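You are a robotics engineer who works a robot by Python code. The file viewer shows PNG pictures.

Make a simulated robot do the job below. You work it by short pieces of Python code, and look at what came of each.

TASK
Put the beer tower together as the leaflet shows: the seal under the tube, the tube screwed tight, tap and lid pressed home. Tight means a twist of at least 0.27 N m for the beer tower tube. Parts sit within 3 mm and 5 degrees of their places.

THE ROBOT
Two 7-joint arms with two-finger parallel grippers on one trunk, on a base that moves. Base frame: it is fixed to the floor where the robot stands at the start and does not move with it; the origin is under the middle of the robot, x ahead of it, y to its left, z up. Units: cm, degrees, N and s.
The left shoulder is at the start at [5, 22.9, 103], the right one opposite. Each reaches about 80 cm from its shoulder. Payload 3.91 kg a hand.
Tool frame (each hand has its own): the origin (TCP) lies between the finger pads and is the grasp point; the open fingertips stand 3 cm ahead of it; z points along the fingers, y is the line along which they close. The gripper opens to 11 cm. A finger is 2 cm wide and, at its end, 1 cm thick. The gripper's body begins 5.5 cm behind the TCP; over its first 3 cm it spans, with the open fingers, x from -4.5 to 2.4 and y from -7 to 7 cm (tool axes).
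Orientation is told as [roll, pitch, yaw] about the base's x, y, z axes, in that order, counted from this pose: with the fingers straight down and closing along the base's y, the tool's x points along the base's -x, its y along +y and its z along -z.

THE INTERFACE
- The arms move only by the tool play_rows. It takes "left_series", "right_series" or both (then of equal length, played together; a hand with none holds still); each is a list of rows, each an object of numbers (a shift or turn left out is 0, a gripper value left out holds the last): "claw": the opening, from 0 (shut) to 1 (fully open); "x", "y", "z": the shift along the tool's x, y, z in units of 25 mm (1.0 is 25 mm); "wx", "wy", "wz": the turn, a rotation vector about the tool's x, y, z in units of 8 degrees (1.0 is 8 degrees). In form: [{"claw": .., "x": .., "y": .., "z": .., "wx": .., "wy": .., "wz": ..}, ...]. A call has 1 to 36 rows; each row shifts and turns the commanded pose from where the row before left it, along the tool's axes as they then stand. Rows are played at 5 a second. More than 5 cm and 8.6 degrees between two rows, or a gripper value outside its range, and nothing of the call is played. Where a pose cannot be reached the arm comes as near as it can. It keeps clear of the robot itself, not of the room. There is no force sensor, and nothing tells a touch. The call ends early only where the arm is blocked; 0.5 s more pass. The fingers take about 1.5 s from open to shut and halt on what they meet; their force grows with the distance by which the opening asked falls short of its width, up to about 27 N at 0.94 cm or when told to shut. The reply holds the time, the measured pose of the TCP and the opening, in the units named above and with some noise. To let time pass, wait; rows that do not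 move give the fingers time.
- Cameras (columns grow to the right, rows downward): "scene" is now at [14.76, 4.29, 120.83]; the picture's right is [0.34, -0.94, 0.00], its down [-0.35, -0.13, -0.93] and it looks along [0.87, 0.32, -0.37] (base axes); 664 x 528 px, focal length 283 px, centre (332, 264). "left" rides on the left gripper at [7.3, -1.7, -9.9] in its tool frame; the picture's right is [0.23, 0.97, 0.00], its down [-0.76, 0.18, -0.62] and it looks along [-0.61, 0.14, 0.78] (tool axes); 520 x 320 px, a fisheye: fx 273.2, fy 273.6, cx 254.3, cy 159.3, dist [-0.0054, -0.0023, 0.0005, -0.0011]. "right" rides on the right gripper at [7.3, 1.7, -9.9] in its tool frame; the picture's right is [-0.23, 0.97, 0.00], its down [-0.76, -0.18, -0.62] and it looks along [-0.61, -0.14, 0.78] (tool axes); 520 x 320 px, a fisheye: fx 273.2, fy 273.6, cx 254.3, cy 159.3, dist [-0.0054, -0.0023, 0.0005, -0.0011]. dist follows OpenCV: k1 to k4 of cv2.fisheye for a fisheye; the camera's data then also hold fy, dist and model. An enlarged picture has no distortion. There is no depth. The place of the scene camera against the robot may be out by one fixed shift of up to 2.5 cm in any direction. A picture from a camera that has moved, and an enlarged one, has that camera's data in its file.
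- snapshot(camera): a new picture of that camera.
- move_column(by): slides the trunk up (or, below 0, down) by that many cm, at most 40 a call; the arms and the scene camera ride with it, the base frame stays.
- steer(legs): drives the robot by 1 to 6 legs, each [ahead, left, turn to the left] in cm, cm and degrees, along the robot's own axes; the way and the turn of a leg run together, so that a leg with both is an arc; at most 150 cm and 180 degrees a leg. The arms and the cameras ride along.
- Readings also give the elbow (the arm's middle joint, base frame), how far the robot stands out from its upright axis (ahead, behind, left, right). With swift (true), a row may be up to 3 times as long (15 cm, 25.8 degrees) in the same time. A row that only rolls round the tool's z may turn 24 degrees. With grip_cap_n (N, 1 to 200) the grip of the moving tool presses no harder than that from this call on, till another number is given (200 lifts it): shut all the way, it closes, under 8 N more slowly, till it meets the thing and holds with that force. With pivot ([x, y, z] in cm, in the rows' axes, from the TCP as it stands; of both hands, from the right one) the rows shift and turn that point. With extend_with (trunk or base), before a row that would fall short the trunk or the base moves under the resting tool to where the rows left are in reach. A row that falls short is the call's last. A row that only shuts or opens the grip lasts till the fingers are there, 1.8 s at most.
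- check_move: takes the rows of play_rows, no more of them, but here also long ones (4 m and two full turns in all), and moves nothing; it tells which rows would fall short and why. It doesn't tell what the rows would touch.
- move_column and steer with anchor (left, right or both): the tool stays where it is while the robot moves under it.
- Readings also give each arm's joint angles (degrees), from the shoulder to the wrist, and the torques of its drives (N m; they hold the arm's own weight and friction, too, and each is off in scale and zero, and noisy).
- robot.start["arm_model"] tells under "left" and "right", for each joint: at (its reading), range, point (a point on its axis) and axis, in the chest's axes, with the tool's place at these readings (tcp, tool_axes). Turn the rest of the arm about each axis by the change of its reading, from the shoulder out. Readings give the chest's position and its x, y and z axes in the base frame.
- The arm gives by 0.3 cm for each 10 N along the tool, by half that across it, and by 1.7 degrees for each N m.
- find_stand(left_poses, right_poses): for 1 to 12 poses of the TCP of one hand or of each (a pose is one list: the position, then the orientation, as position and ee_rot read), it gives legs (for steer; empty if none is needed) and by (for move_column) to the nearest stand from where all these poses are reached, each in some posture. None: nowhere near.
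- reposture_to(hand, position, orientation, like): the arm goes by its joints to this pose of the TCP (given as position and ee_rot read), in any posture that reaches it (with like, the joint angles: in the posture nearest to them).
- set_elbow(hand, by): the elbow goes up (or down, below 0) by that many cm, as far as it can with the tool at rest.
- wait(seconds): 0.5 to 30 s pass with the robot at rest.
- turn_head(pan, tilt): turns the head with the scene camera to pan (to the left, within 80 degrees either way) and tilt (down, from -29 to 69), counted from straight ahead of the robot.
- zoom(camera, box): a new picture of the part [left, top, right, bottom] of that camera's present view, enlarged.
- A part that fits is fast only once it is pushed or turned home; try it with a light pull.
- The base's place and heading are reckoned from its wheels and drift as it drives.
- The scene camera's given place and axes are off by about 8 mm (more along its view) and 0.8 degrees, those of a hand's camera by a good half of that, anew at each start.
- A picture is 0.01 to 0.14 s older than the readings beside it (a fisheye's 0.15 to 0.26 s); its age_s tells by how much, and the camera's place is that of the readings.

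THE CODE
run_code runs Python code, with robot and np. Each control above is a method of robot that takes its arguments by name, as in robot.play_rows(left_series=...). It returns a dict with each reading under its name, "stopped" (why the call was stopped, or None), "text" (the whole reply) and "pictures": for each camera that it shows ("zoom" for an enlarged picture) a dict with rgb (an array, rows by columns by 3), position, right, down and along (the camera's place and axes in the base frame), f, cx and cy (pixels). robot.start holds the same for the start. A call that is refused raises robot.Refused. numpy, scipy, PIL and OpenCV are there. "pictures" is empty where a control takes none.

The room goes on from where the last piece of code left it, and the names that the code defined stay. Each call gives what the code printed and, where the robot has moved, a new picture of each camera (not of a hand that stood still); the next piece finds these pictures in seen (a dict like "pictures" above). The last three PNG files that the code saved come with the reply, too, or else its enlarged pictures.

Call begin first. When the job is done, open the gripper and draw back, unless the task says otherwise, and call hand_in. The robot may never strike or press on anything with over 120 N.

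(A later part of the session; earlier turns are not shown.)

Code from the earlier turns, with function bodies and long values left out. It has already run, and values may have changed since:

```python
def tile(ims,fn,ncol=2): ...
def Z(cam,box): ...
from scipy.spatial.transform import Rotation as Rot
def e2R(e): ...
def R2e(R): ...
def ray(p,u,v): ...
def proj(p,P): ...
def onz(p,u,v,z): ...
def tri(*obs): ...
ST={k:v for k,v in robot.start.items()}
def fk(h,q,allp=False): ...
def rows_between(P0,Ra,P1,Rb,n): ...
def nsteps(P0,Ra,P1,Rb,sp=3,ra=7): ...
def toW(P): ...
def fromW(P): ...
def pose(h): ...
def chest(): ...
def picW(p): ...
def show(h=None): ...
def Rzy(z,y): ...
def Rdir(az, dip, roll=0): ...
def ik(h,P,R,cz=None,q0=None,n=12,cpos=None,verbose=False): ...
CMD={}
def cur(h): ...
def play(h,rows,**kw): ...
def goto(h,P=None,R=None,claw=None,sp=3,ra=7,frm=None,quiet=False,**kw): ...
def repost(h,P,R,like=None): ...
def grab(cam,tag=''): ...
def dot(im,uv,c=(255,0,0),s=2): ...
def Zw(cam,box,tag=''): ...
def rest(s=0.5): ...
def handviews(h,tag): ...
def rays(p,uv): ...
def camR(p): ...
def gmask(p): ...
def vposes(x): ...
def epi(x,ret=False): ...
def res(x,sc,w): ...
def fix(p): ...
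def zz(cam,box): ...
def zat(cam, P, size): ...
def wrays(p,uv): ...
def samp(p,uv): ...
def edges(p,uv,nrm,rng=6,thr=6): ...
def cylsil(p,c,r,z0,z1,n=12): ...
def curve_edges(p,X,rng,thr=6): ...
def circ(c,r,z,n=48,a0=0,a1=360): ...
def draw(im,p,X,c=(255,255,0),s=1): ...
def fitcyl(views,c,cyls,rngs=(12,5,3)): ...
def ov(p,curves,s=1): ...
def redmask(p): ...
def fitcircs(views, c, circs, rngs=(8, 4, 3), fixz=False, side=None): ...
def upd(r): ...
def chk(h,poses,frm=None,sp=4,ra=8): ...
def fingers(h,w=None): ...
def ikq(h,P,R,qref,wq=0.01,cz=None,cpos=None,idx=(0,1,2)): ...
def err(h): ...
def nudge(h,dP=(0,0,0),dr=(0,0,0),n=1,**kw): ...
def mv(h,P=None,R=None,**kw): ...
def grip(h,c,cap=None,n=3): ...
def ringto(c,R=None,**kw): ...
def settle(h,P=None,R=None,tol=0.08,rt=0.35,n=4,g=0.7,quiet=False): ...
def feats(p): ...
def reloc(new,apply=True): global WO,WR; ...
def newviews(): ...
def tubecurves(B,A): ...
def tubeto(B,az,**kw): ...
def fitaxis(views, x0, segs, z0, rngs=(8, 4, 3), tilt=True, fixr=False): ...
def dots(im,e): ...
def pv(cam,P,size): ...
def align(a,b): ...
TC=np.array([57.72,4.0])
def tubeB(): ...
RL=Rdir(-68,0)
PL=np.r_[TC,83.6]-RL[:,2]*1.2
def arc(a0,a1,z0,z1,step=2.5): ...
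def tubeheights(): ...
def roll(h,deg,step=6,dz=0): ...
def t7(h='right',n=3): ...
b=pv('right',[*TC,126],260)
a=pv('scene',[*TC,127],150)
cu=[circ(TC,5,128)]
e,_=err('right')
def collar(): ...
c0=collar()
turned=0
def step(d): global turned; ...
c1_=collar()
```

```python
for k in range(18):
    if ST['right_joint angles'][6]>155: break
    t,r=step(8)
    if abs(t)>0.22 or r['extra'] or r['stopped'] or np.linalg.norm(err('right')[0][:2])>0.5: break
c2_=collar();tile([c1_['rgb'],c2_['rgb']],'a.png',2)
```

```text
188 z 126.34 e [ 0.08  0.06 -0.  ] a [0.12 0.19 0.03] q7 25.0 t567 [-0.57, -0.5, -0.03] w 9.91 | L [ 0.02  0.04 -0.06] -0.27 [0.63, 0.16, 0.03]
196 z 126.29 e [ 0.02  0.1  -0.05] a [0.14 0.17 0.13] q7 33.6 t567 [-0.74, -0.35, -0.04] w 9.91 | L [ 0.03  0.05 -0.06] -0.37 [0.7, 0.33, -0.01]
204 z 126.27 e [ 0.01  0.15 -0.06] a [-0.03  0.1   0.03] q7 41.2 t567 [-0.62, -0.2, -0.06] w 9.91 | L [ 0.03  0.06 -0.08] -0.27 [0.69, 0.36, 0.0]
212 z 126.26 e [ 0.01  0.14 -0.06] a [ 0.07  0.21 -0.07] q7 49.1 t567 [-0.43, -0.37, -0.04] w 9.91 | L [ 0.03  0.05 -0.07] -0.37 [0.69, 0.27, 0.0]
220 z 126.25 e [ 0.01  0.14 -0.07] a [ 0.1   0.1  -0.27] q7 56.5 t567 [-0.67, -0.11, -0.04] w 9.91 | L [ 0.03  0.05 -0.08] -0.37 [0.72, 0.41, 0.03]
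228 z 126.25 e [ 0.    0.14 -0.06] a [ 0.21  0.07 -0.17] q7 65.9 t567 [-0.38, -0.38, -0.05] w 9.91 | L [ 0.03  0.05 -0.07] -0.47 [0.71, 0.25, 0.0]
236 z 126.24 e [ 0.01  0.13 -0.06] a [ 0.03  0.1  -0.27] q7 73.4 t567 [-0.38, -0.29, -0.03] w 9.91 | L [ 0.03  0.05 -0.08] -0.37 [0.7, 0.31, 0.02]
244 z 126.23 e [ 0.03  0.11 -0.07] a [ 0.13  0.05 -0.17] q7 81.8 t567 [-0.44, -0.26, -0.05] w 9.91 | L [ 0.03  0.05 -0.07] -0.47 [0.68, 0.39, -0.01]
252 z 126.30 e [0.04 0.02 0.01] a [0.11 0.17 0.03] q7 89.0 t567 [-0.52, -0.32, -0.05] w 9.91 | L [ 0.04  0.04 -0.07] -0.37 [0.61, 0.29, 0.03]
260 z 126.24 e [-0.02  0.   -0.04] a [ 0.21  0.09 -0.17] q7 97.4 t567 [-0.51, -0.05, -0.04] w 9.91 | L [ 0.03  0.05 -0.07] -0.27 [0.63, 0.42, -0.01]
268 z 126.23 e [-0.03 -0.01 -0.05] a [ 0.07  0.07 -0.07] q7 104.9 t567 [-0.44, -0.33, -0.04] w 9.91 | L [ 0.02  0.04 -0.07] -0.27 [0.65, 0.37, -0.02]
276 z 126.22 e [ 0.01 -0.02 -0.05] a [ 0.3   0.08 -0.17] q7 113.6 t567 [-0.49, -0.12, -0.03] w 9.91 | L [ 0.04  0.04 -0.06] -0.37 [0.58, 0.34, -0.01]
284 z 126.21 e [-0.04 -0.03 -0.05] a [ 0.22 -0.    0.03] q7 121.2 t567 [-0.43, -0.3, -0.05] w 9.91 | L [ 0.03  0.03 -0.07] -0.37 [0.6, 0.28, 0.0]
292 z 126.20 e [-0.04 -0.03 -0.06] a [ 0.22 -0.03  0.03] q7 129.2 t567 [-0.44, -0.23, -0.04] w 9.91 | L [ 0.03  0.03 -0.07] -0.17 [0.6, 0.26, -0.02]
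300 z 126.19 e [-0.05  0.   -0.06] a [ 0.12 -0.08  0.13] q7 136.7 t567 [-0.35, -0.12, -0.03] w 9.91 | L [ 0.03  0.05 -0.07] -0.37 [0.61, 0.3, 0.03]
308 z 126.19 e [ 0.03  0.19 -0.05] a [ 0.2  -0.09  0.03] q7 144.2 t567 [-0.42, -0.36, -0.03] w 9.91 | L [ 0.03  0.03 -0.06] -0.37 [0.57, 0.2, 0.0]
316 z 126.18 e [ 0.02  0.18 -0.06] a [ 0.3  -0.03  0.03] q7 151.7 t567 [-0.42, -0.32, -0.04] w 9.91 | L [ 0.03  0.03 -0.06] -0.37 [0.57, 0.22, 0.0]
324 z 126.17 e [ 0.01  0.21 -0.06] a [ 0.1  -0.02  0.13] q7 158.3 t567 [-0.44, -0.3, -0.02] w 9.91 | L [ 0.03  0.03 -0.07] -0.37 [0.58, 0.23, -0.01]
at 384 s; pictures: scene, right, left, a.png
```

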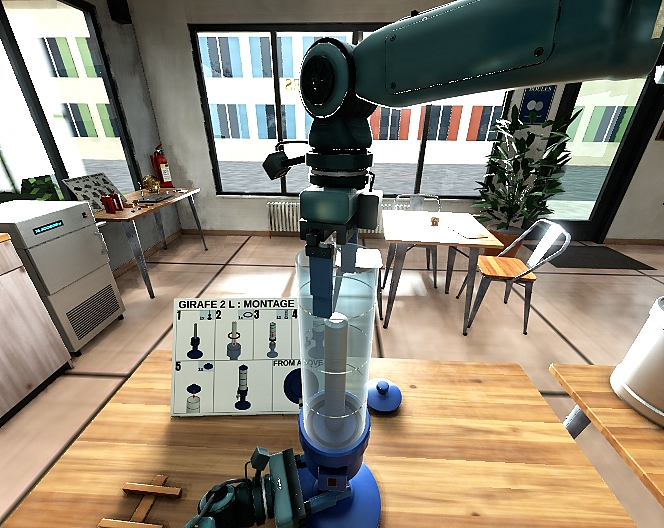

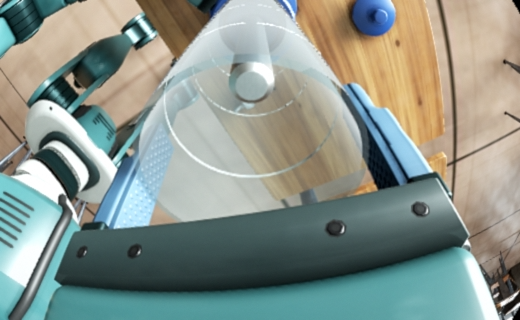

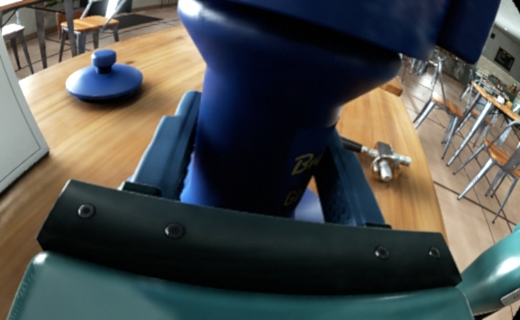

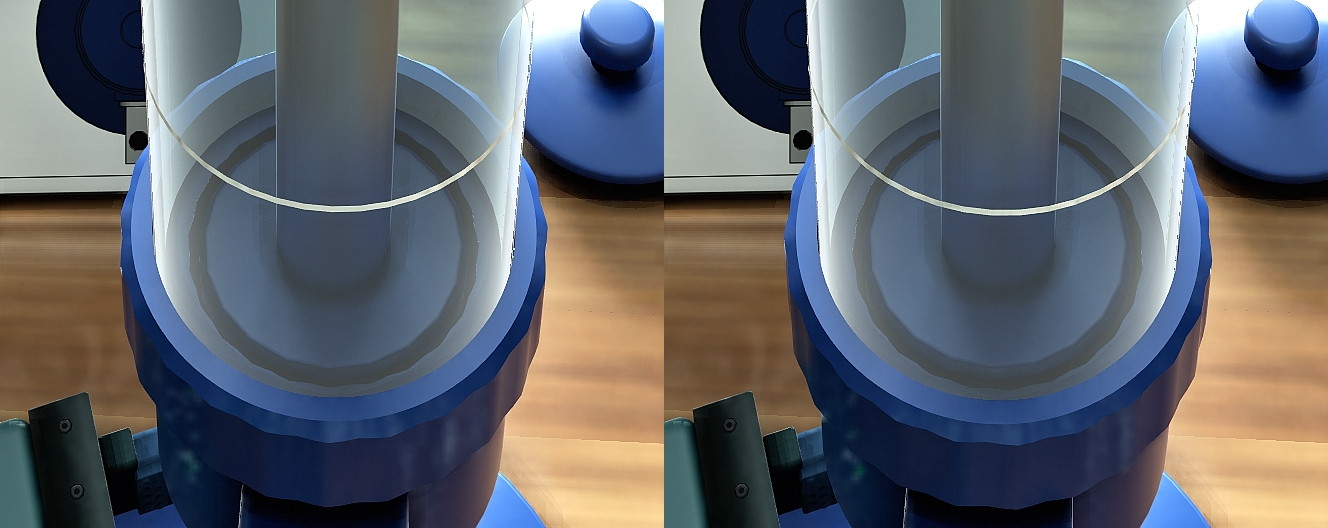

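```python
def regrip(zt):
    grip('right',1);rest()
    mv('right',[*TC,131.5],sp=1)
    roll('right',-(ST['right_joint angles'][6]+140),step=12);rest()
    settle('right',g=0.4,n=2,tol=0.15)
    mv('right',[*TC,zt],sp=0.7);settle('right',g=0.4,n=3,tol=0.1)
    grip('right',0,cap=6);grip('right',0,cap=200);rest();show('right')
regrip(126.2)
for k in range(36):
    if ST['right_joint angles'][6]>155: break
    t,r=step(8)
    if abs(t)>0.2 or r['extra'] or r['stopped'] or np.linalg.norm(err('right')[0][:2])>0.5: break
c3_=collar();tile([c2_['rgb'],c3_['rgb']],'a.png',2)
```

```text
right width 11.0
right at [ 57.67   4.05 131.76] err [-0.05  0.05  0.26] rot [ 0.19 -0.05  0.13] w 11.0
right settled 2 [ 57.83   3.86 131.69] err [ 0.11 -0.14  0.19] rot [ 0.29  0.06 -0.07] w 11.0
right at [ 57.67   3.99 126.28] err [-0.05 -0.01  0.08] rot [ 0.29  0.06 -0.07] w 11.0
right settled 3 [ 57.75   3.9  126.16] err [ 0.03 -0.1  -0.04] rot [ 0.29  0.06 -0.07] w 11.0
right width 9.78
right width 9.8
right P [ 57.64   4.04 126.26] x [0.98 0.21 0.  ] y [ 0.21 -0.98 -0.01] z [-0.    0.01 -1.  ] w 9.8 
   q [114.8, 2.8, -89.3, 68.5, 112.7, -100.4, -124.4] tq [13.46, 3.48, 4.41, -2.68, -0.52, -0.11, -0.13] el [ 44.79 -22.25 138.82]
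   t 406.4 chest [ 11.74   0.18 126.  ] base [28.93, 8.41, 16.7]
332 z 126.25 e [-0.07  0.05  0.06] a [0.3  0.02 0.23] q7 -116.5 t567 [-0.54, -0.11, -0.03] w 9.8 | L [ 0.02  0.05 -0.08] -0.27 [0.82, 0.73, -0.04]
340 z 126.24 e [-0.07  0.05  0.05] a [0.21 0.09 0.23] q7 -109.1 t567 [-0.61, -0.29, -0.03] w 9.8 | L [ 0.03  0.05 -0.07] -0.37 [0.8, 0.65, 0.0]
348 z 126.23 e [-0.07  0.05  0.05] a [ 0.2  -0.04  0.13] q7 -101.0 t567 [-0.49, -0.16, -0.05] w 9.8 | L [ 0.02  0.04 -0.08] -0.27 [0.83, 0.74, -0.04]
356 z 126.22 e [-0.07  0.06  0.05] a [0.13 0.06 0.03] q7 -93.1 t567 [-0.56, -0.09, -0.05] w 9.8 | L [ 0.02  0.04 -0.08] -0.17 [0.8, 0.72, 0.0]
364 z 126.21 e [-0.07  0.06  0.04] a [0.27 0.08 0.03] q7 -85.7 t567 [-0.54, -0.18, -0.04] w 9.8 | L [ 0.02  0.04 -0.08] -0.37 [0.8, 0.61, -0.03]
372 z 126.15 e [-0.02  0.19 -0.01] a [ 0.16 -0.12  0.03] q7 -77.8 t567 [-0.21, -0.47, -0.03] w 9.8 | L [ 0.02  0.04 -0.08] -0.37 [0.77, 0.42, -0.01]
380 z 126.14 e [-0.02  0.19 -0.01] a [ 0.07 -0.07 -0.17] q7 -69.8 t567 [-0.21, -0.39, -0.04] w 9.8 | L [ 0.02  0.04 -0.08] -0.17 [0.77, 0.39, 0.02]
388 z 126.14 e [-0.02  0.16 -0.01] a [ 0.2  -0.1   0.03] q7 -62.2 t567 [-0.29, -0.64, -0.03] w 9.8 | L [ 0.02  0.04 -0.07] -0.47 [0.77, 0.31, -0.01]
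396 z 126.13 e [ 0.01  0.16 -0.01] a [ 0.24 -0.21  0.03] q7 -54.7 t567 [-0.6, -0.43, -0.04] w 9.8 | L [ 0.02  0.04 -0.07] -0.47 [0.76, 0.46, -0.02]
404 z 126.12 e [-0.01  0.19 -0.01] a [ 0.04 -0.09  0.13] q7 -47.0 t567 [-0.43, -0.45, -0.04] w 9.8 | L [ 0.02  0.04 -0.07] -0.37 [0.75, 0.41, -0.01]
412 z 126.09 e [ 0.06  0.2  -0.04] a [ 0.24 -0.15 -0.07] q7 -39.0 t567 [-0.38, -0.67, -0.03] w 9.8 | L [ 0.02  0.03 -0.06] -0.37 [0.72, 0.31, 0.01]
420 z 126.08 e [ 0.05  0.23 -0.04] a [ 0.01 -0.1   0.13] q7 -31.8 t567 [-0.28, -0.71, -0.03] w 9.8 | L [ 0.02  0.03 -0.07] -0.37 [0.74, 0.29, 0.01]
428 z 126.07 e [ 0.05  0.19 -0.04] a [ 0.3  -0.11  0.03] q7 -23.9 t567 [-0.23, -0.7, -0.05] w 9.8 | L [ 0.02  0.02 -0.06] -0.27 [0.71, 0.19, 0.01]
436 z 126.05 e [ 0.07  0.25 -0.06] a [ 0.18 -0.13  0.03] q7 -16.2 t567 [-0.36, -0.61, -0.03] w 9.8 | L [ 0.02  0.03 -0.07] -0.37 [0.75, 0.27, 0.0]
444 z 126.05 e [ 0.08  0.24 -0.05] a [ 0.06 -0.13  0.03] q7 -9.1 t567 [-0.38, -0.55, -0.03] w 9.8 | L [ 0.02  0.03 -0.07] -0.27 [0.75, 0.24, 0.02]
452 z 126.05 e [-0.01  0.09 -0.04] a [ 0.14 -0.18  0.03] q7 -1.3 t567 [-0.26, -0.44, -0.04] w 9.8 | L [ 0.02  0.04 -0.08] -0.37 [0.75, 0.25, 0.0]
460 z 126.04 e [-0.01  0.09 -0.05] a [-0.03 -0.22 -0.27] q7 6.2 t567 [-0.21, -0.49, -0.05] w 9.8 | L [ 0.02  0.04 -0.08] -0.17 [0.77, 0.32, 0.02]
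468 z 126.04 e [-0.01  0.09 -0.04] a [ 0.07 -0.07  0.03] q7 13.7 t567 [-0.22, -0.45, -0.05] w 9.8 | L [ 0.02  0.04 -0.08] -0.27 [0.79, 0.4, -0.03]
476 z 126.03 e [-0.01  0.03 -0.04] a [-0.15 -0.13 -0.17] q7 21.6 t567 [-0.34, -0.62, -0.03] w 9.8 | L [ 0.02  0.03 -0.07] -0.27 [0.74, 0.22, 0.0]
484 z 126.02 e [-0.01  0.07 -0.05] a [-0.03 -0.14  0.23] q7 28.4 t567 [-0.29, -0.44, -0.03] w 9.8 | L [ 0.02  0.04 -0.08] -0.47 [0.75, 0.28, 0.0]
492 z 126.01 e [-0.01  0.07 -0.05] a [-0.14 -0.17 -0.07] q7 36.3 t567 [-0.22, -0.46, -0.03] w 9.8 | L [ 0.02  0.04 -0.08] -0.37 [0.77, 0.26, 0.0]
500 z 126.00 e [-0.03  0.01 -0.05] a [ 0.03 -0.1   0.03] q7 43.3 t567 [-0.33, -0.61, -0.03] w 9.8 | L [ 0.02  0.03 -0.07] -0.37 [0.76, 0.23, 0.02]
508 z 125.99 e [-0.03  0.04 -0.06] a [ 0.01 -0.1   0.23] q7 50.8 t567 [-0.33, -0.53, -0.04] w 9.8 | L [ 0.02  0.03 -0.07] -0.37 [0.7, 0.14, 0.0]
516 z 125.97 e [-0.03  0.06 -0.07] a [-0.1  -0.1   0.13] q7 58.4 t567 [-0.26, -0.5, -0.04] w 9.8 | L [ 0.02  0.03 -0.08] -0.37 [0.75, 0.21, 0.01]
524 z 125.97 e [-0.03  0.05 -0.06] a [-0.11 -0.08 -0.17] q7 65.3 t567 [-0.37, -0.49, -0.04] w 9.8 | L [ 0.02  0.03 -0.07] -0.27 [0.75, 0.26, 0.0]
532 z 125.96 e [-0.03  0.06 -0.07] a [-0.12 -0.07  0.03] q7 73.9 t567 [-0.24, -0.38, -0.04] w 9.8 | L [ 0.02  0.03 -0.08] -0.47 [0.74, 0.24, 0.0]
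540 z 125.95 e [-0.02  0.05 -0.07] a [-0.04 -0.09  0.03] q7 81.2 t567 [-0.36, -0.4, -0.04] w 9.8 | L [ 0.02  0.03 -0.07] -0.37 [0.73, 0.27, 0.0]
548 z 126.01 e [ 0.03  0.04 -0.  ] a [-0.14 -0.03  0.03] q7 89.5 t567 [-0.32, -0.4, -0.03] w 9.8 | L [ 0.02  0.03 -0.08] -0.47 [0.72, 0.2, -0.02]
556 z 126.00 e [ 0.02  0.05 -0.01] a [-0.14 -0.01 -0.17] q7 97.7 t567 [-0.24, -0.36, -0.02] w 9.8 | L [ 0.02  0.03 -0.08] -0.37 [0.73, 0.23, 0.01]
564 z 125.99 e [ 0.02  0.03 -0.01] a [-0.    0.    0.03] q7 105.1 t567 [-0.38, -0.4, -0.03] w 9.8 | L [ 0.02  0.03 -0.08] -0.37 [0.73, 0.3, 0.0]
572 z 125.98 e [ 0.01  0.04 -0.01] a [-0.14  0.03  0.03] q7 113.7 t567 [-0.69, -0.07, -0.03] w 9.8 | L [ 0.02  0.03 -0.08] -0.37 [0.76, 0.33, 0.0]
580 z 125.97 e [ 0.01  0.04 -0.02] a [-0.13  0.05 -0.07] q7 121.3 t567 [-0.32, 0.11, -0.05] w 9.8 | L [ 0.02  0.04 -0.08] -0.37 [0.69, 0.18, 0.0]
588 z 125.96 e [ 0.01  0.03 -0.02] a [-0.13  0.06  0.03] q7 129.3 t567 [-0.52, -0.19, -0.03] w 9.8 | L [ 0.02  0.03 -0.08] -0.47 [0.71, 0.13, 0.01]
596 z 125.96 e [ 0.01  0.04 -0.01] a [-0.13  0.18  0.33] q7 136.8 t567 [-0.34, 0.18, -0.08] w 9.8 | L [ 0.02  0.04 -0.08] -0.47 [0.67, 0.17, 0.03]
604 z 125.96 e [ 0.04 -0.   -0.01] a [-0.11  0.2  -0.17] q7 144.4 t567 [-0.82, 0.02, -0.03] w 9.8 | L [ 0.03  0.03 -0.07] -0.47 [0.63, 0.23, 0.02]
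612 z 125.94 e [-0.09  0.09 -0.02] a [-0.1   0.01  0.23] q7 151.1 t567 [-0.62, -0.11, -0.04] w 9.8 | L [ 0.03  0.03 -0.08] -0.57 [0.68, 0.23, 0.02]
at 452 s; pictures: scene, right, left, a.png
```

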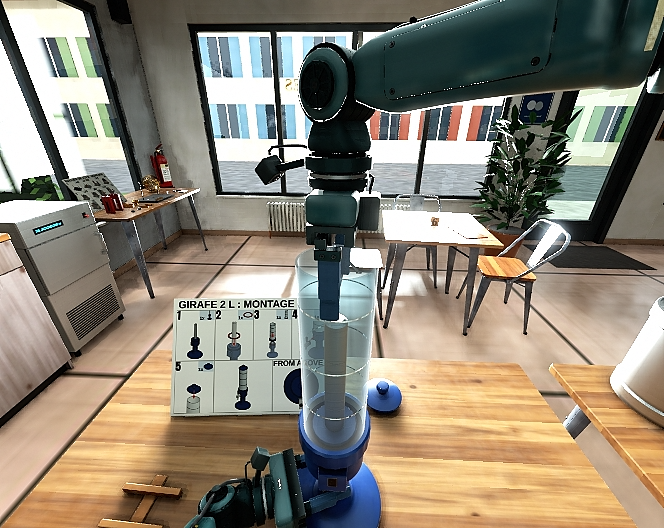

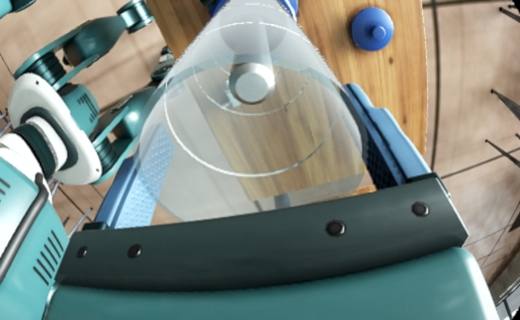

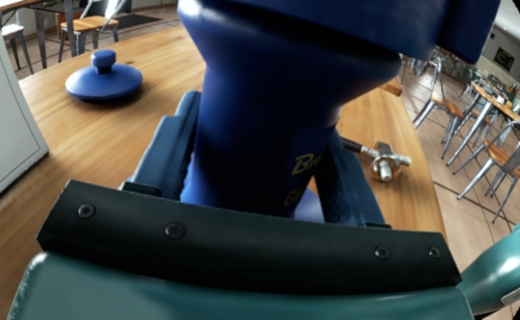

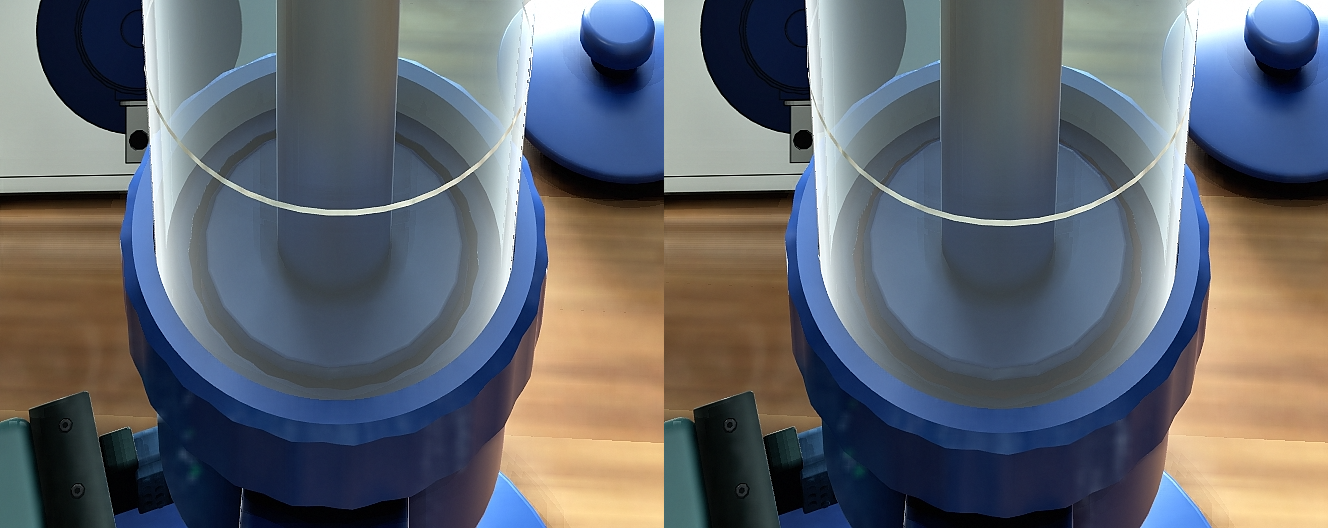

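```python
def step(d,dzr=0.4):
    global turned
    r=roll('right',d,step=4,dz=d*dzr/360);turned+=d;rest()
    tq=ST['right_joint torques'];e,a=err('right');eL,aL=err('left')
    print(turned,'e',e,'yaw lag %.2f'%a[2],'q7',ST['right_joint angles'][6],'t567',tq[4:],'| L',aL[2].round(2),ST['left_joint torques'][4:])
    return tq[6]+0.09,r
regrip(125.9)
for k in range(45):
    if ST['right_joint angles'][6]>150: break
    t,r=step(6)
    if abs(t)>0.16 or r['extra'] or r['stopped'] or np.linalg.norm(err('right')[0][:2])>0.5: break
c4_=collar();tile([c3_['rgb'],c4_['rgb']],'a.png',2)
```

```text
right width 11.01
right at [ 57.65   3.95 131.79] err [-0.07 -0.05  0.29] rot [-0.01 -0.1  -0.17] w 11.01
right settled 1 [ 57.75   3.96 131.59] err [ 0.03 -0.04  0.09] rot [ 0.08  0.12 -0.17] w 11.01
right at [ 57.65   3.8  126.03] err [-0.07 -0.2   0.13] rot [ 0.08  0.12 -0.27] w 11.01
right settled 1 [ 57.7    4.03 125.98] err [-0.02  0.03  0.08] rot [ 0.08  0.12 -0.17] w 11.01
right width 9.9
right width 9.89
right P [ 57.65   4.16 125.97] x [ 0.98  0.21 -0.  ] y [ 0.21 -0.98 -0.  ] z [-0.  0. -1.] w 9.89 
   q [114.2, 2.7, -89.0, 68.7, 112.1, -100.5, -124.5] tq [14.49, 3.47, 5.12, -2.55, -0.21, -0.41, -0.1] el [ 45.21 -22.44 138.96]
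   t 470.5 chest [ 11.77   0.26 126.1 ] base [28.93, 8.41, 16.7]
618 e [-0.07  0.16  0.08] yaw lag -0.07 q7 -118.8 t567 [-0.16, -0.41, -0.04] | L -0.37 [0.77, 0.5, -0.03]
624 e [-0.06  0.16  0.07] yaw lag 0.43 q7 -113.5 t567 [-0.1, -0.06, 0.02] | L -0.37 [0.78, 0.54, -0.03]
630 e [-0.07  0.15  0.07] yaw lag 0.63 q7 -107.8 t567 [-0.03, 0.01, 0.12] | L -0.47 [0.77, 0.56, -0.03]
at 474 s; pictures: scene, right, left, a.png
```

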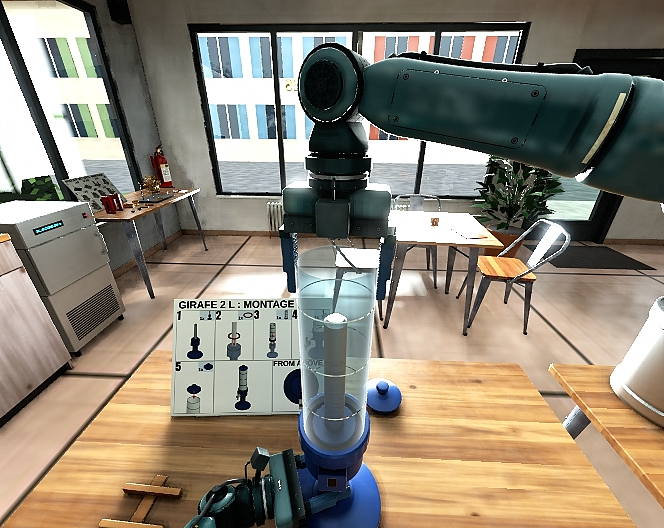

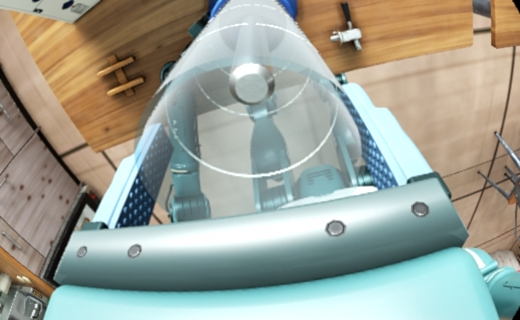

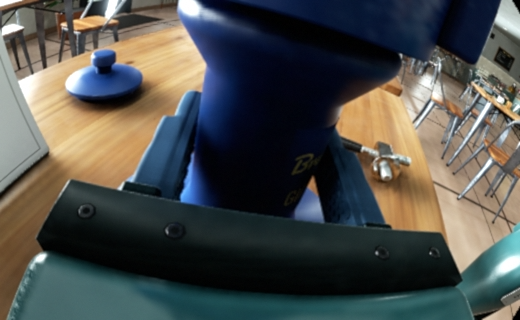

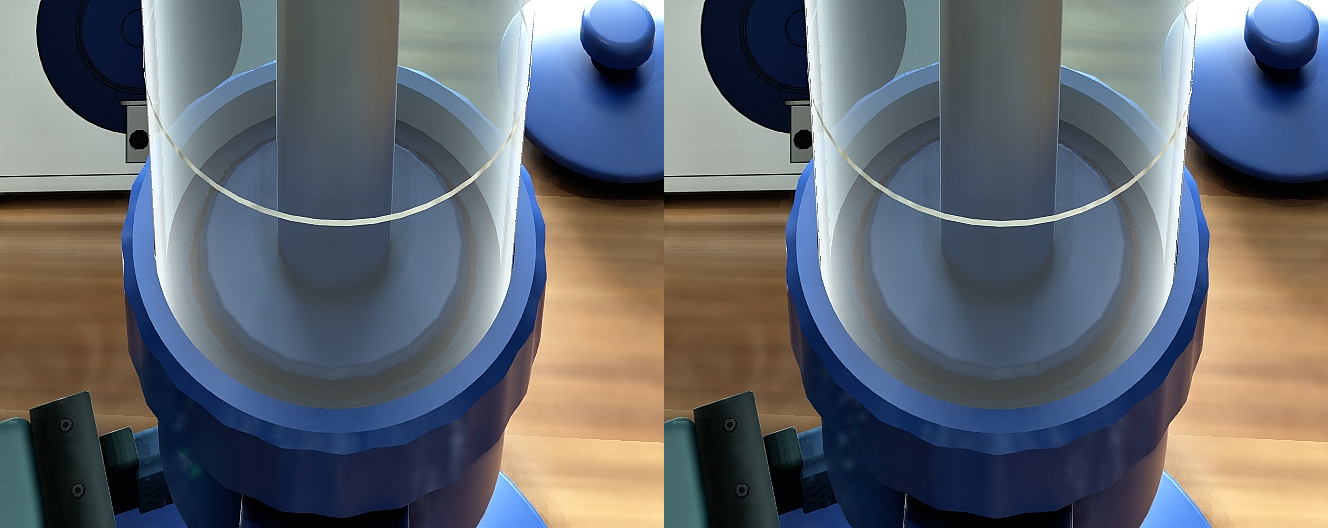

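```python
for k in range(14):
    t,r=step(3)
    if t>0.48 or r['extra'] or r['stopped'] or np.linalg.norm(err('right')[0][:2])>0.5: break
print('held twist',t7()+0.09,'yaw lag',err('right')[1])
c5_=collar();tile([c4_['rgb'],c5_['rgb']],'a.png',2)
```

```text
633 e [-0.07  0.15  0.07] yaw lag 0.23 q7 -104.3 t567 [-0.05, 0.0, -0.06] | L -0.37 [0.8, 0.59, -0.03]
636 e [-0.07  0.15  0.08] yaw lag 0.03 q7 -101.4 t567 [-0.1, 0.04, -0.07] | L -0.37 [0.76, 0.51, -0.01]
639 e [-0.07  0.14  0.07] yaw lag 0.23 q7 -98.5 t567 [-0.15, -0.47, -0.09] | L -0.37 [0.8, 0.43, -0.01]
642 e [-0.07  0.14  0.07] yaw lag 0.23 q7 -95.5 t567 [-0.07, -0.04, -0.08] | L -0.47 [0.77, 0.55, -0.03]
645 e [-0.07  0.14  0.08] yaw lag 0.23 q7 -93.0 t567 [-0.07, -0.01, -0.07] | L -0.47 [0.76, 0.58, -0.01]
648 e [-0.07  0.14  0.07] yaw lag 0.43 q7 -90.1 t567 [-0.52, 0.15, 0.0] | L -0.47 [0.92, 0.91, -0.06]
651 e [-0.1   0.19  0.07] yaw lag 2.43 q7 -89.2 t567 [-0.53, 0.28, 1.08] | L -1.07 [0.94, 0.64, -0.06]
held twist 1.0799999999999998 yaw lag [0.04 0.09 2.23]
at 482 s; pictures: scene, right, left, a.png
```

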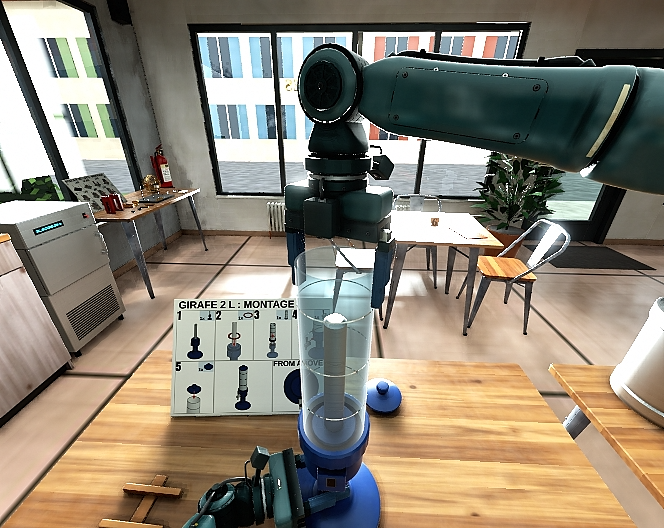

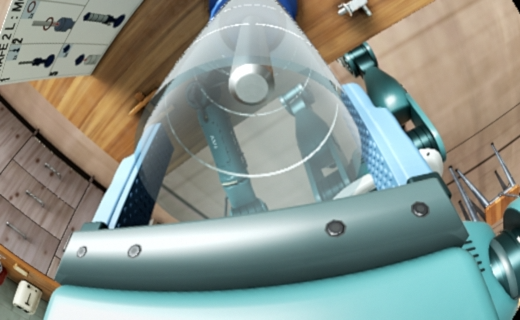

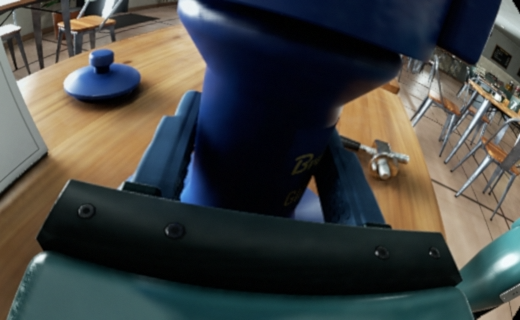

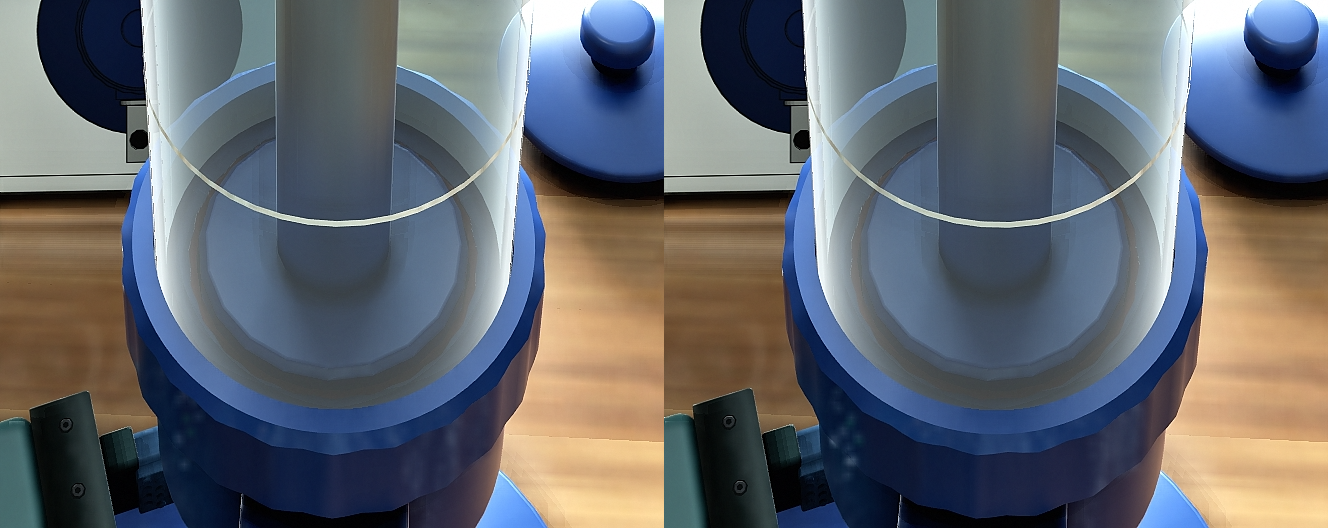

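```python
roll('right',-1.3);print('twist',t7()+0.09,err('right')[1])
grip('right',1);rest();print(*err('right'),*err('left'))
mv('right',[*TC,133],sp=1)
mv('right',[56,-22,133],Rdir(10,90),sp=2,ra=5)
grip('left',1);
mv('left',PL-RL[:,2]*13+[0,0,1],sp=1.2)
mv('left',[53,19,97],Rdir(-65,-3),sp=1.5);rest(1);show()
a=pv('scene',[*TC,96],110);l=pv('left',[*TC,95],170)
xh,Eh=fitaxis([a,l],TC,[(5.17,91,94.5)],95,tilt=False)
cu=tubecurves(np.r_[TC,95.6],np.array([0,0,1.]))
tile([ov(a,cu[:1]),ov(l,cu[:1])],'a.png',2)
```

```text
twist 0.5433333333333333 [0.04 0.09 0.93]
right width 10.98
[0.08 0.03 0.1 ] [ 0.04  0.09 -0.07] [ 0.07 -0.04 -0.08] [ 0.1   0.01 -1.07]
right at [ 57.97   4.14 132.91] err [ 0.25  0.14 -0.09] rot [ 0.04  0.09 -0.07] w 10.98
right at [ 56.16 -21.92 133.04] err [0.16 0.08 0.04] rot [ 0.46 -0.32 -0.07] w 10.98
left width 11.01
left at [52.48 17.08 84.56] err [ 0.08 -0.08 -0.04] rot [ 0.09  0.05 -0.07] w 11.01
left at [53.02 19.06 96.87] err [ 0.02  0.06 -0.13] rot [0.01 0.24 0.02] w 11.01
left P [53.02 19.02 96.83] x [-0.02  0.05  1.  ] y [-0.91 -0.42  0.  ] z [ 0.42 -0.9   0.05] w 11.01 
   q [-6.9, 38.7, -11.3, 97.5, -43.9, 52.0, -102.0] tq [4.97, 6.08, 3.77, 4.94, 0.82, 0.26, 0.0] el [ 15.93  41.96 101.58]
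right P [ 56.13 -21.91 133.05] x [0.99 0.17 0.  ] y [ 0.17 -0.99 -0.01] z [ 0.    0.01 -1.  ] w 10.98 
   q [128.6, 41.1, -97.5, 86.6, 118.7, -109.0, -141.7] tq [11.3, -2.76, 5.05, -2.37, 0.06, 0.04, -0.09] el [ 35.75 -41.61 141.22]
   t 498.5 chest [ 11.86   0.15 126.14] base [28.93, 8.41, 16.7]
axis [57.71  3.99] lean deg [-0.  0.] r [5.28] n 30 med 0.014
at 498 s; pictures: scene, right, left, a.png
```

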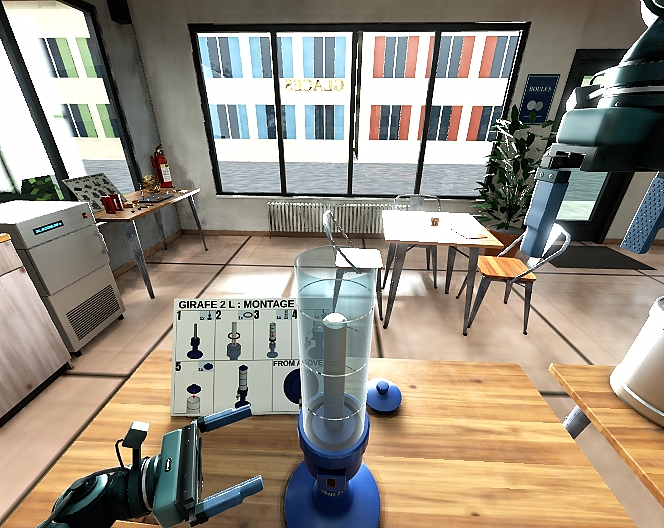

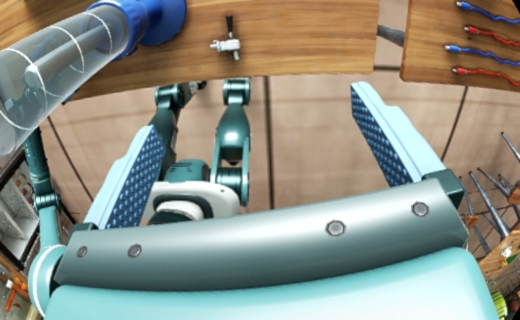

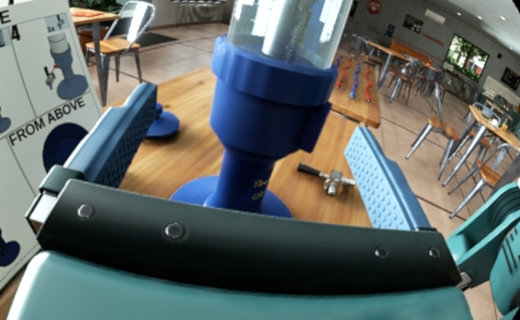

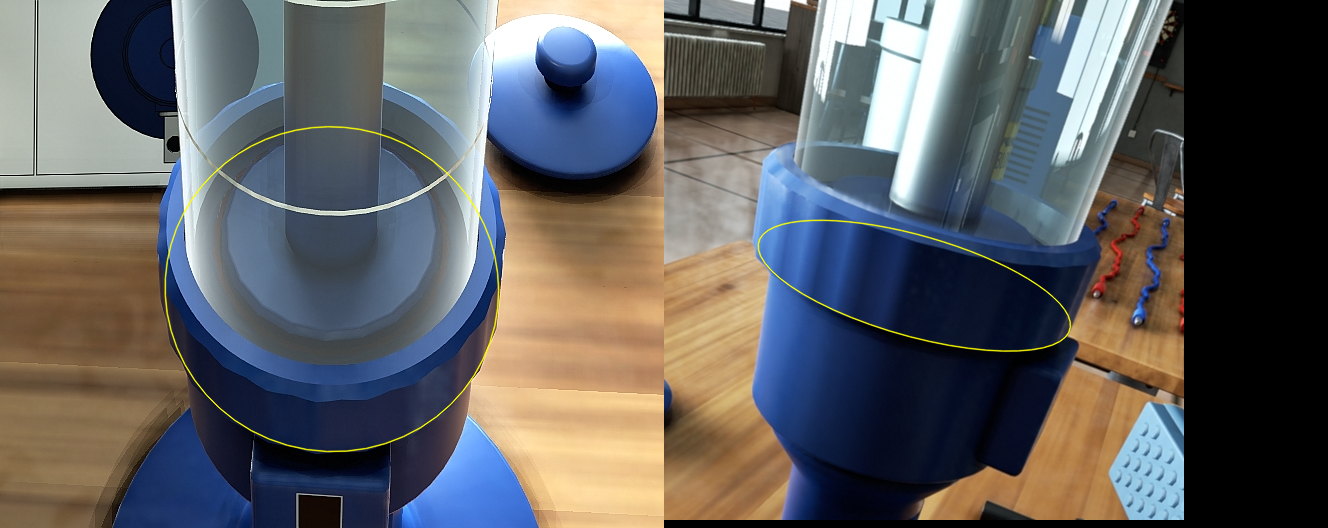

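```python
mv('right',[50,-24,108],Rdir(10,60),sp=2.5,ra=5)
mv('left',[52,26,98],Rdir(-55,5),sp=2)
upd(robot.move_column(by=-14,anchor='both'));rest(1);show()
upd(robot.turn_head(pan=-12,tilt=42))
TP=np.array([47.6,-14.6,75.3])
chk('right',[(TP+[-2,0,10],Rdir(10,55)),(TP+[0,-5,9],Rdir(60,40))])
mv('right',TP+[-1,-1,9],Rdir(10,55),sp=2,ra=5);rest(1);show('right')
ta=pv('right',TP,130);ts=pv('scene',TP,75)
tile([ta['rgb'],ts['rgb']],'a.png',2)
```

```text
right at [ 50.02 -23.97 108.1 ] err [0.02 0.03 0.1 ] rot [ 0.07  0.11 -0.02] w 10.98
left at [52.15 26.09 97.98] err [ 0.15  0.09 -0.02] rot [-0.14 -0.16 -0.38] w 11.01
left P [52.13 26.06 97.98] x [ 0.05 -0.07  1.  ] y [-0.82 -0.57  0.  ] z [ 0.57 -0.82 -0.08] w 11.01 
   q [-27.4, 63.7, 16.8, 122.1, -38.0, 33.8, -79.4] tq [3.83, 8.41, 5.25, 2.69, 0.59, -0.14, -0.01] el [12.71 51.13 99.24]
right P [ 50.01 -23.88 108.15] x [0.85 0.15 0.5 ] y [ 0.17 -0.98 -0.  ] z [ 0.49  0.09 -0.87] w 10.98 
   q [127.5, 70.6, -100.9, 134.7, 91.7, -81.1, -125.3] tq [6.89, -4.15, 4.8, -2.42, -0.38, 0.28, -0.1] el [ 26.75 -51.32 119.39]
   t 505.9 chest [ 11.81   0.18 112.18] base [28.93, 8.41, 16.7]
right hand would fall short: row 2, 3, 4, 5, 6 (row 2: joint 4 at its end (1 is at the shoulder); short by 8.5 cm and 2.0 degrees; another posture of the arm reaches the last pose; with extend_with the robot looks for a place from which the rows are in reach)
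NOTE: right hand out of reach, approached as far as the arm can: row 5 (row 5: joint 4 at its end (1 is at the shoulder); short by 0.9 cm and 0.0 degrees)
right at [ 48.87 -20.91  99.86] err [ 2.27 -5.31 15.56] rot [-0.71  3.53 -0.03] w 10.98
right P [ 48.88 -20.94  99.89] x [0.84 0.15 0.52] y [ 0.17 -0.98  0.  ] z [ 0.51  0.09 -0.85] w 10.98 
   q [115.9, 67.9, -106.8, 143.6, 72.4, -73.9, -111.3] tq [7.3, -2.61, 4.54, -1.26, -0.44, 0.17, -0.09] el [ 28.58 -50.92 117.42]
   t 509.4 chest [ 11.81   0.18 112.18] base [28.93, 8.41, 16.7]
at 509 s; pictures: scene, right, left, a.png
```

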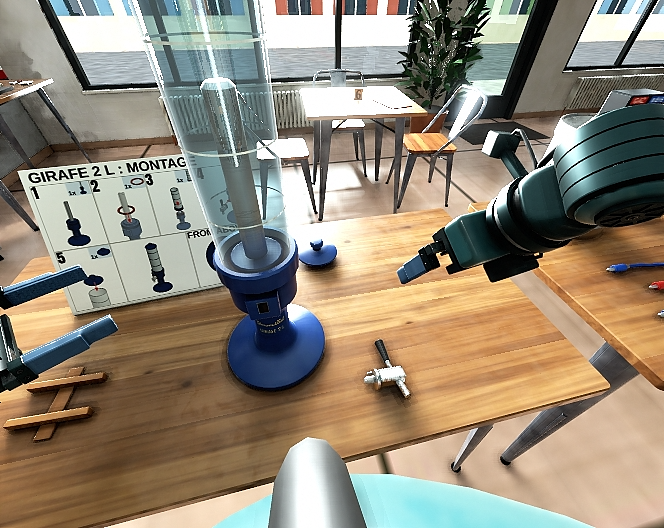

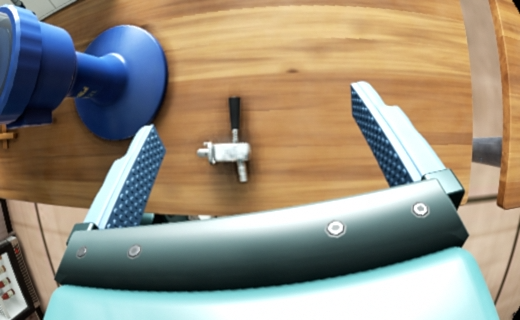

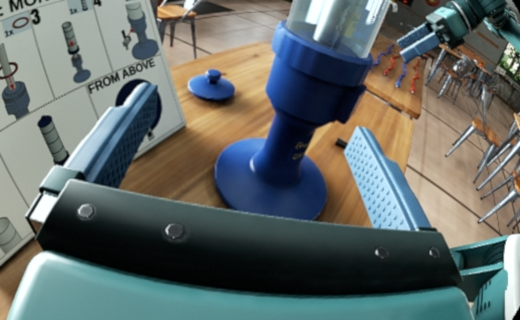

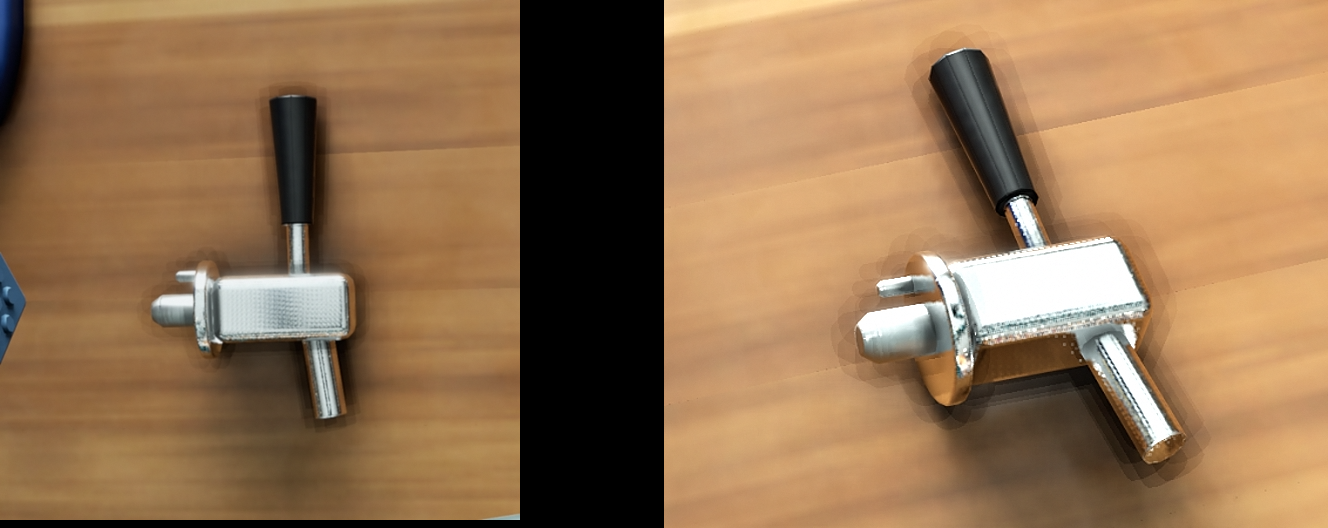

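```python
CMD['right']=pose('right')
pts=dict(stem=((153,311),(199,341)),handle=((293,96),(291,62)),spout=((330,417),(501,448)),key=((177,277),(215,289)),
 c1=((221,279),(299,266)),c2=((347,277),(449,241)),c3=((348,331),(483,303)),c4=((220,335),(319,329)),hbase=((297,223),(355,203)))
TPt={}
for k,(u,v) in pts.items():
    TPt[k],e=tri((ta,*u),(ts,*v));print(k,TPt[k],np.round(e[0],2))
SK=np.array([50.4,4,92.3])
sa=pv('scene',SK,50);sl=pv('left',SK,60);sr=pv('right',SK,70)
tile([sa['rgb'],sl['rgb'],sr['rgb']],'a.png',2)
```

```text
stem [ 46.06 -10.43  76.08] 0.09
handle [ 53.73 -15.61  74.82] 0.02
spout [ 42.12 -16.78  75.99] 0.01
key [ 47.31 -11.3   75.87] 0.03
c1 [ 47.2  -13.25  76.69] 0.16
c2 [ 47.25 -17.54  76.  ] 0.02
c3 [ 45.35 -17.59  76.44] 0.0
c4 [ 45.31 -13.16  77.1 ] 0.07
hbase [ 49.13 -15.72  75.28] 0.06
at 509 s; pictures: a.png
```

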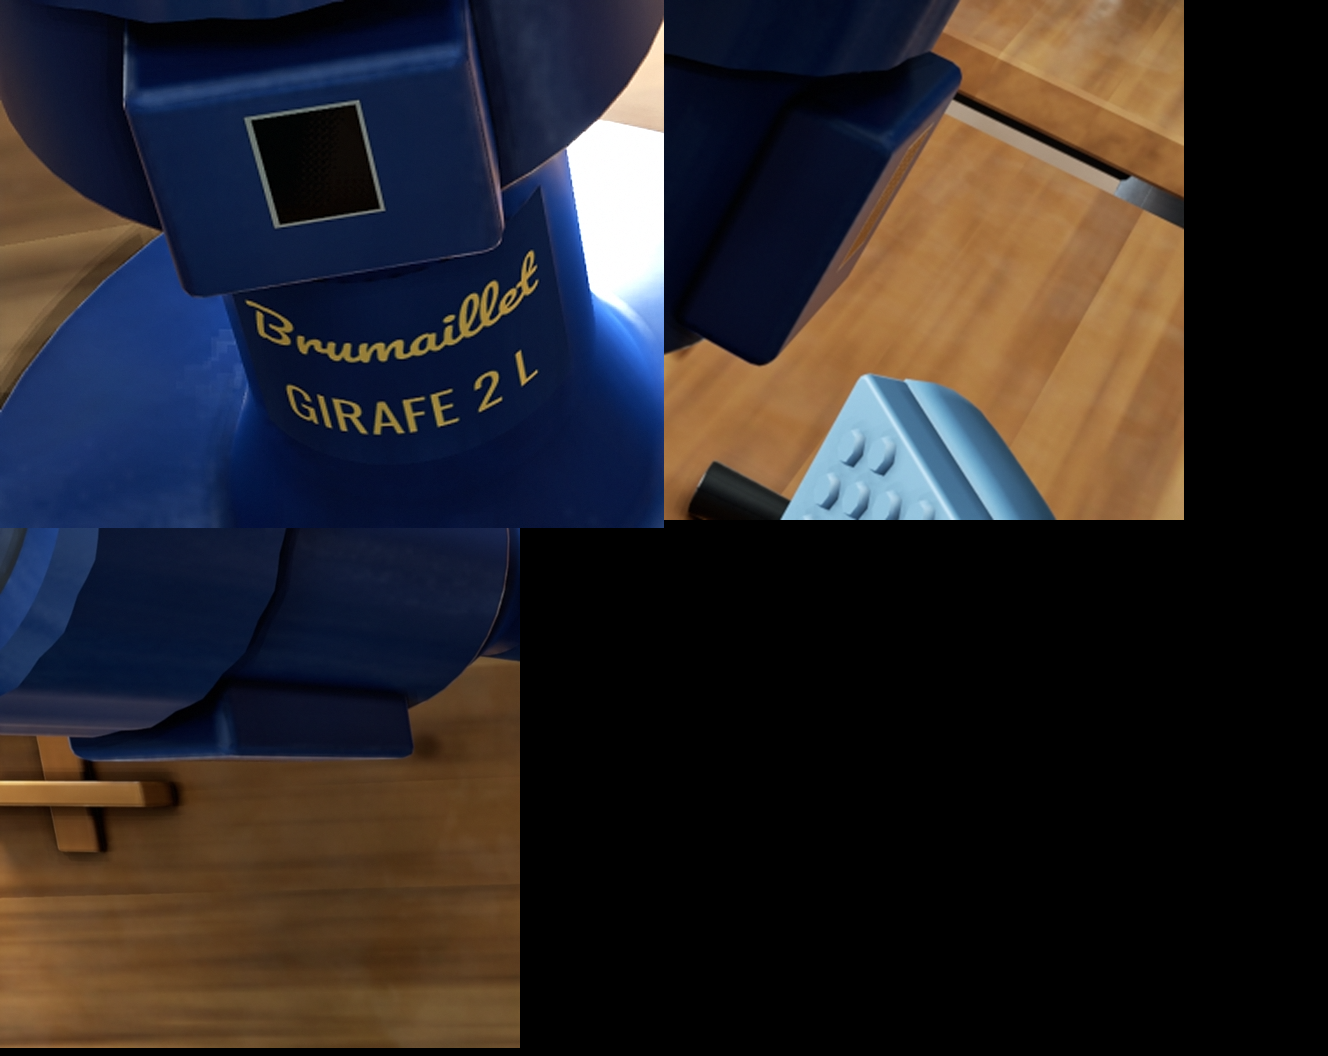

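```python
hT=TPt['handle']-TPt['hbase'];hT/=np.linalg.norm(hT)
sT=((TPt['c1']-TPt['c2'])+(TPt['c4']-TPt['c3']));sT/=np.linalg.norm(sT);print(hT,sT,hT@sT)
RP=Rzy(np.cross(sT,hT),-hT);print(RP)
RI=Rdir(-90,0,90)
for cp in([0,0,112],[0,-8,112],[3,-10,110]):
    print(cp)
    for nm,P,R in(('pick',[46.2,-13.8,77],RP),('ins',[48.3,6.3,92.3],RI)):
        print(nm);ik('left',P,R,cpos=cp,n=8,verbose=True)
    print('hold');ikq('right',np.r_[TC,83.6]-Rdir(65,0)[:,2]*1.2,Rdir(65,0),[10,25,-30,70,-60,40,-95],cpos=cp,wq=.001)
```

```text
[ 0.99  0.02 -0.1 ] [-0.01  0.99  0.15] -0.0024313481721738753
[[ 0.01 -0.99 -0.1 ]
 [-0.99 -0.02  0.15]
 [-0.15  0.1  -0.98]]
[0, 0, 112]
pick
  err 1.04 margin 0 [  69.  -23.  -90.   35. -107.   88.  -29.] elbow [ 31.   9. 102.]
  err 1.04 margin 0 [ 69. -23. -90.  35.  73. -88. 151.] elbow [ 31.   9. 102.]
  err 28.93 margin 0 [-66. 147.  53. 118. -80.  46. -13.] elbow [ 30.  38. 122.]
ins
  err 0.00 margin 40 [ 26.  19. -17.  86. 110. -75.  16.] elbow [20. 32. 86.]
  err 0.00 margin 28 [  78.   44. -108.   86.   17.   51.  144.] elbow [ 28.  43. 106.]
  err 0.00 margin 8 [  25.   18.  -16.   86.  -71.   76. -164.] elbow [20. 32. 86.]
hold
  ik err 0.00 [ 30.   8. -32.  66. -67.  40. -92.] elbow [ 22. -26.  86.]
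[0, -8, 112]
pick
  err 0.00 margin 16 [  75.   -7. -101.   56.  -95.   85.  -23.] elbow [ 35.   9. 104.]
  err 0.00 margin 16 [ 71.  -7. -92.  56.  75. -90. 156.] elbow [ 34.   9. 102.]
  err 0.00 margin 8 [  51.  -12.  -56.   56.   35. -107.  144.] elbow [29.  7. 94.]
ins
  err 0.00 margin 30 [ 24.  24.  -8.  82. 115. -85.  14.] elbow [19. 27. 87.]
  err 0.00 margin 24 [  76.   52. -105.   82.   11.   61.  148.] elbow [ 25.  38. 106.]
  err 0.00 margin 6 [  24.   24.   -8.   82.  -65.   85. -166.] elbow [19. 27. 87.]
hold
  ik err 0.00 [ 34.  -1. -38.  58. -66.  33. -96.] elbow [ 23. -29.  87.]
[3, -10, 110]
pick
  err 0.00 margin 23 [  80.   -0. -104.   72.  -92.   84.  -15.] elbow [ 39.  11. 104.]
  err 0.00 margin 8 [ 75.   1. -97.  72.  81. -89. 164.] elbow [ 38.  11. 102.]
  err 2.25 margin 0 [  33.  -23.  -28.   68.   -7. -115.  124.] elbow [25. -0. 87.]
ins
  err 0.00 margin 31 [ 19.  28.  -5.  91. 118. -84.  18.] elbow [19. 27. 85.]
  err 0.00 margin 22 [  77.   60. -105.   91.    9.   60.  150.] elbow [ 25.  39. 106.]
  err 0.00 margin 10 [  19.   27.   -4.   91.  -63.   85. -162.] elbow [19. 27. 85.]
hold
  ik err 0.00 [ 30.   0. -41.  69. -76.  28. -84.] elbow [ 25. -32.  84.]
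at 509 s; pictures: none, as the robot has not moved
```

```python
mv('left',[52,32,100],Rdir(-35,15),sp=2,ra=5)
mv('right',[54,-26,102],Rdir(25,35),sp=2,ra=5)
upd(robot.steer(legs=[[-13,-13,0]]));upd(robot.turn_head(pan=10,tilt=33));rest(1.5)
for h in('left','right'): CMD[h]=pose(h)
x_=reloc([zz('left',[40,0,240,200]),zz('left',[160,0,360,200]),zz('right',[60,0,260,200]),zz('scene',[130,130,390,390])])
show()
a=pv('scene',[*TC,93],110);l=pv('left',[*TC,93],150);rr=pv('right',[*TC,93],130)
xh,Eh=fitaxis([a,l,rr],TC,[(5.17,91,94.5),(2.98,81,86)],95,tilt=False,rngs=(6,4,3))
tile([dots(p['rgb'].copy(),e) for p,e in zip([a,l,rr],Eh)],'a.png',2)
```

```text
left at [51.92 31.92 99.86] err [-0.08 -0.08 -0.14] rot [ 0.16  0.01 -0.09] w 11.01
right at [ 53.99 -26.02 102.08] err [-0.01 -0.02  0.08] rot [ 0.33 -0.18  0.05] w 10.98
reloc n 1390 [677 122 119 472] x [ 0.14 -0.22  0.08 -0.   -0.    0.28] med 0.26
left P [38.84 18.78 99.83] x [ 0.21 -0.15  0.97] y [-0.57 -0.82 -0.  ] z [ 0.79 -0.55 -0.26] w 11.01 
   q [-59.6, 67.2, 50.7, 131.1, -65.9, 18.9, -41.4] tq [2.32, 5.45, 5.48, 1.68, 0.24, -0.72, 0.01] el [ -4.64  38.99 105.6 ]
right P [ 41.34 -39.23 101.97] x [0.52 0.24 0.82] y [ 0.43 -0.9  -0.  ] z [ 0.74  0.35 -0.57] w 10.98 
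   q [110.3, 89.7, -108.7, 138.7, 62.0, -41.9, -143.3] tq [5.38, -3.26, 5.3, -0.24, -0.3, 0.62, -0.1] el [  5.99 -67.38 111.99]
   t 517.0 chest [ -1.16 -13.35 112.02] base [19.92, -8.02, 16.6]
axis [57.79  3.89] lean deg [-0.  0.] r [5.18 2.99] n 154 med 0.026
at 517 s; pictures: scene, right, left, a.png
```

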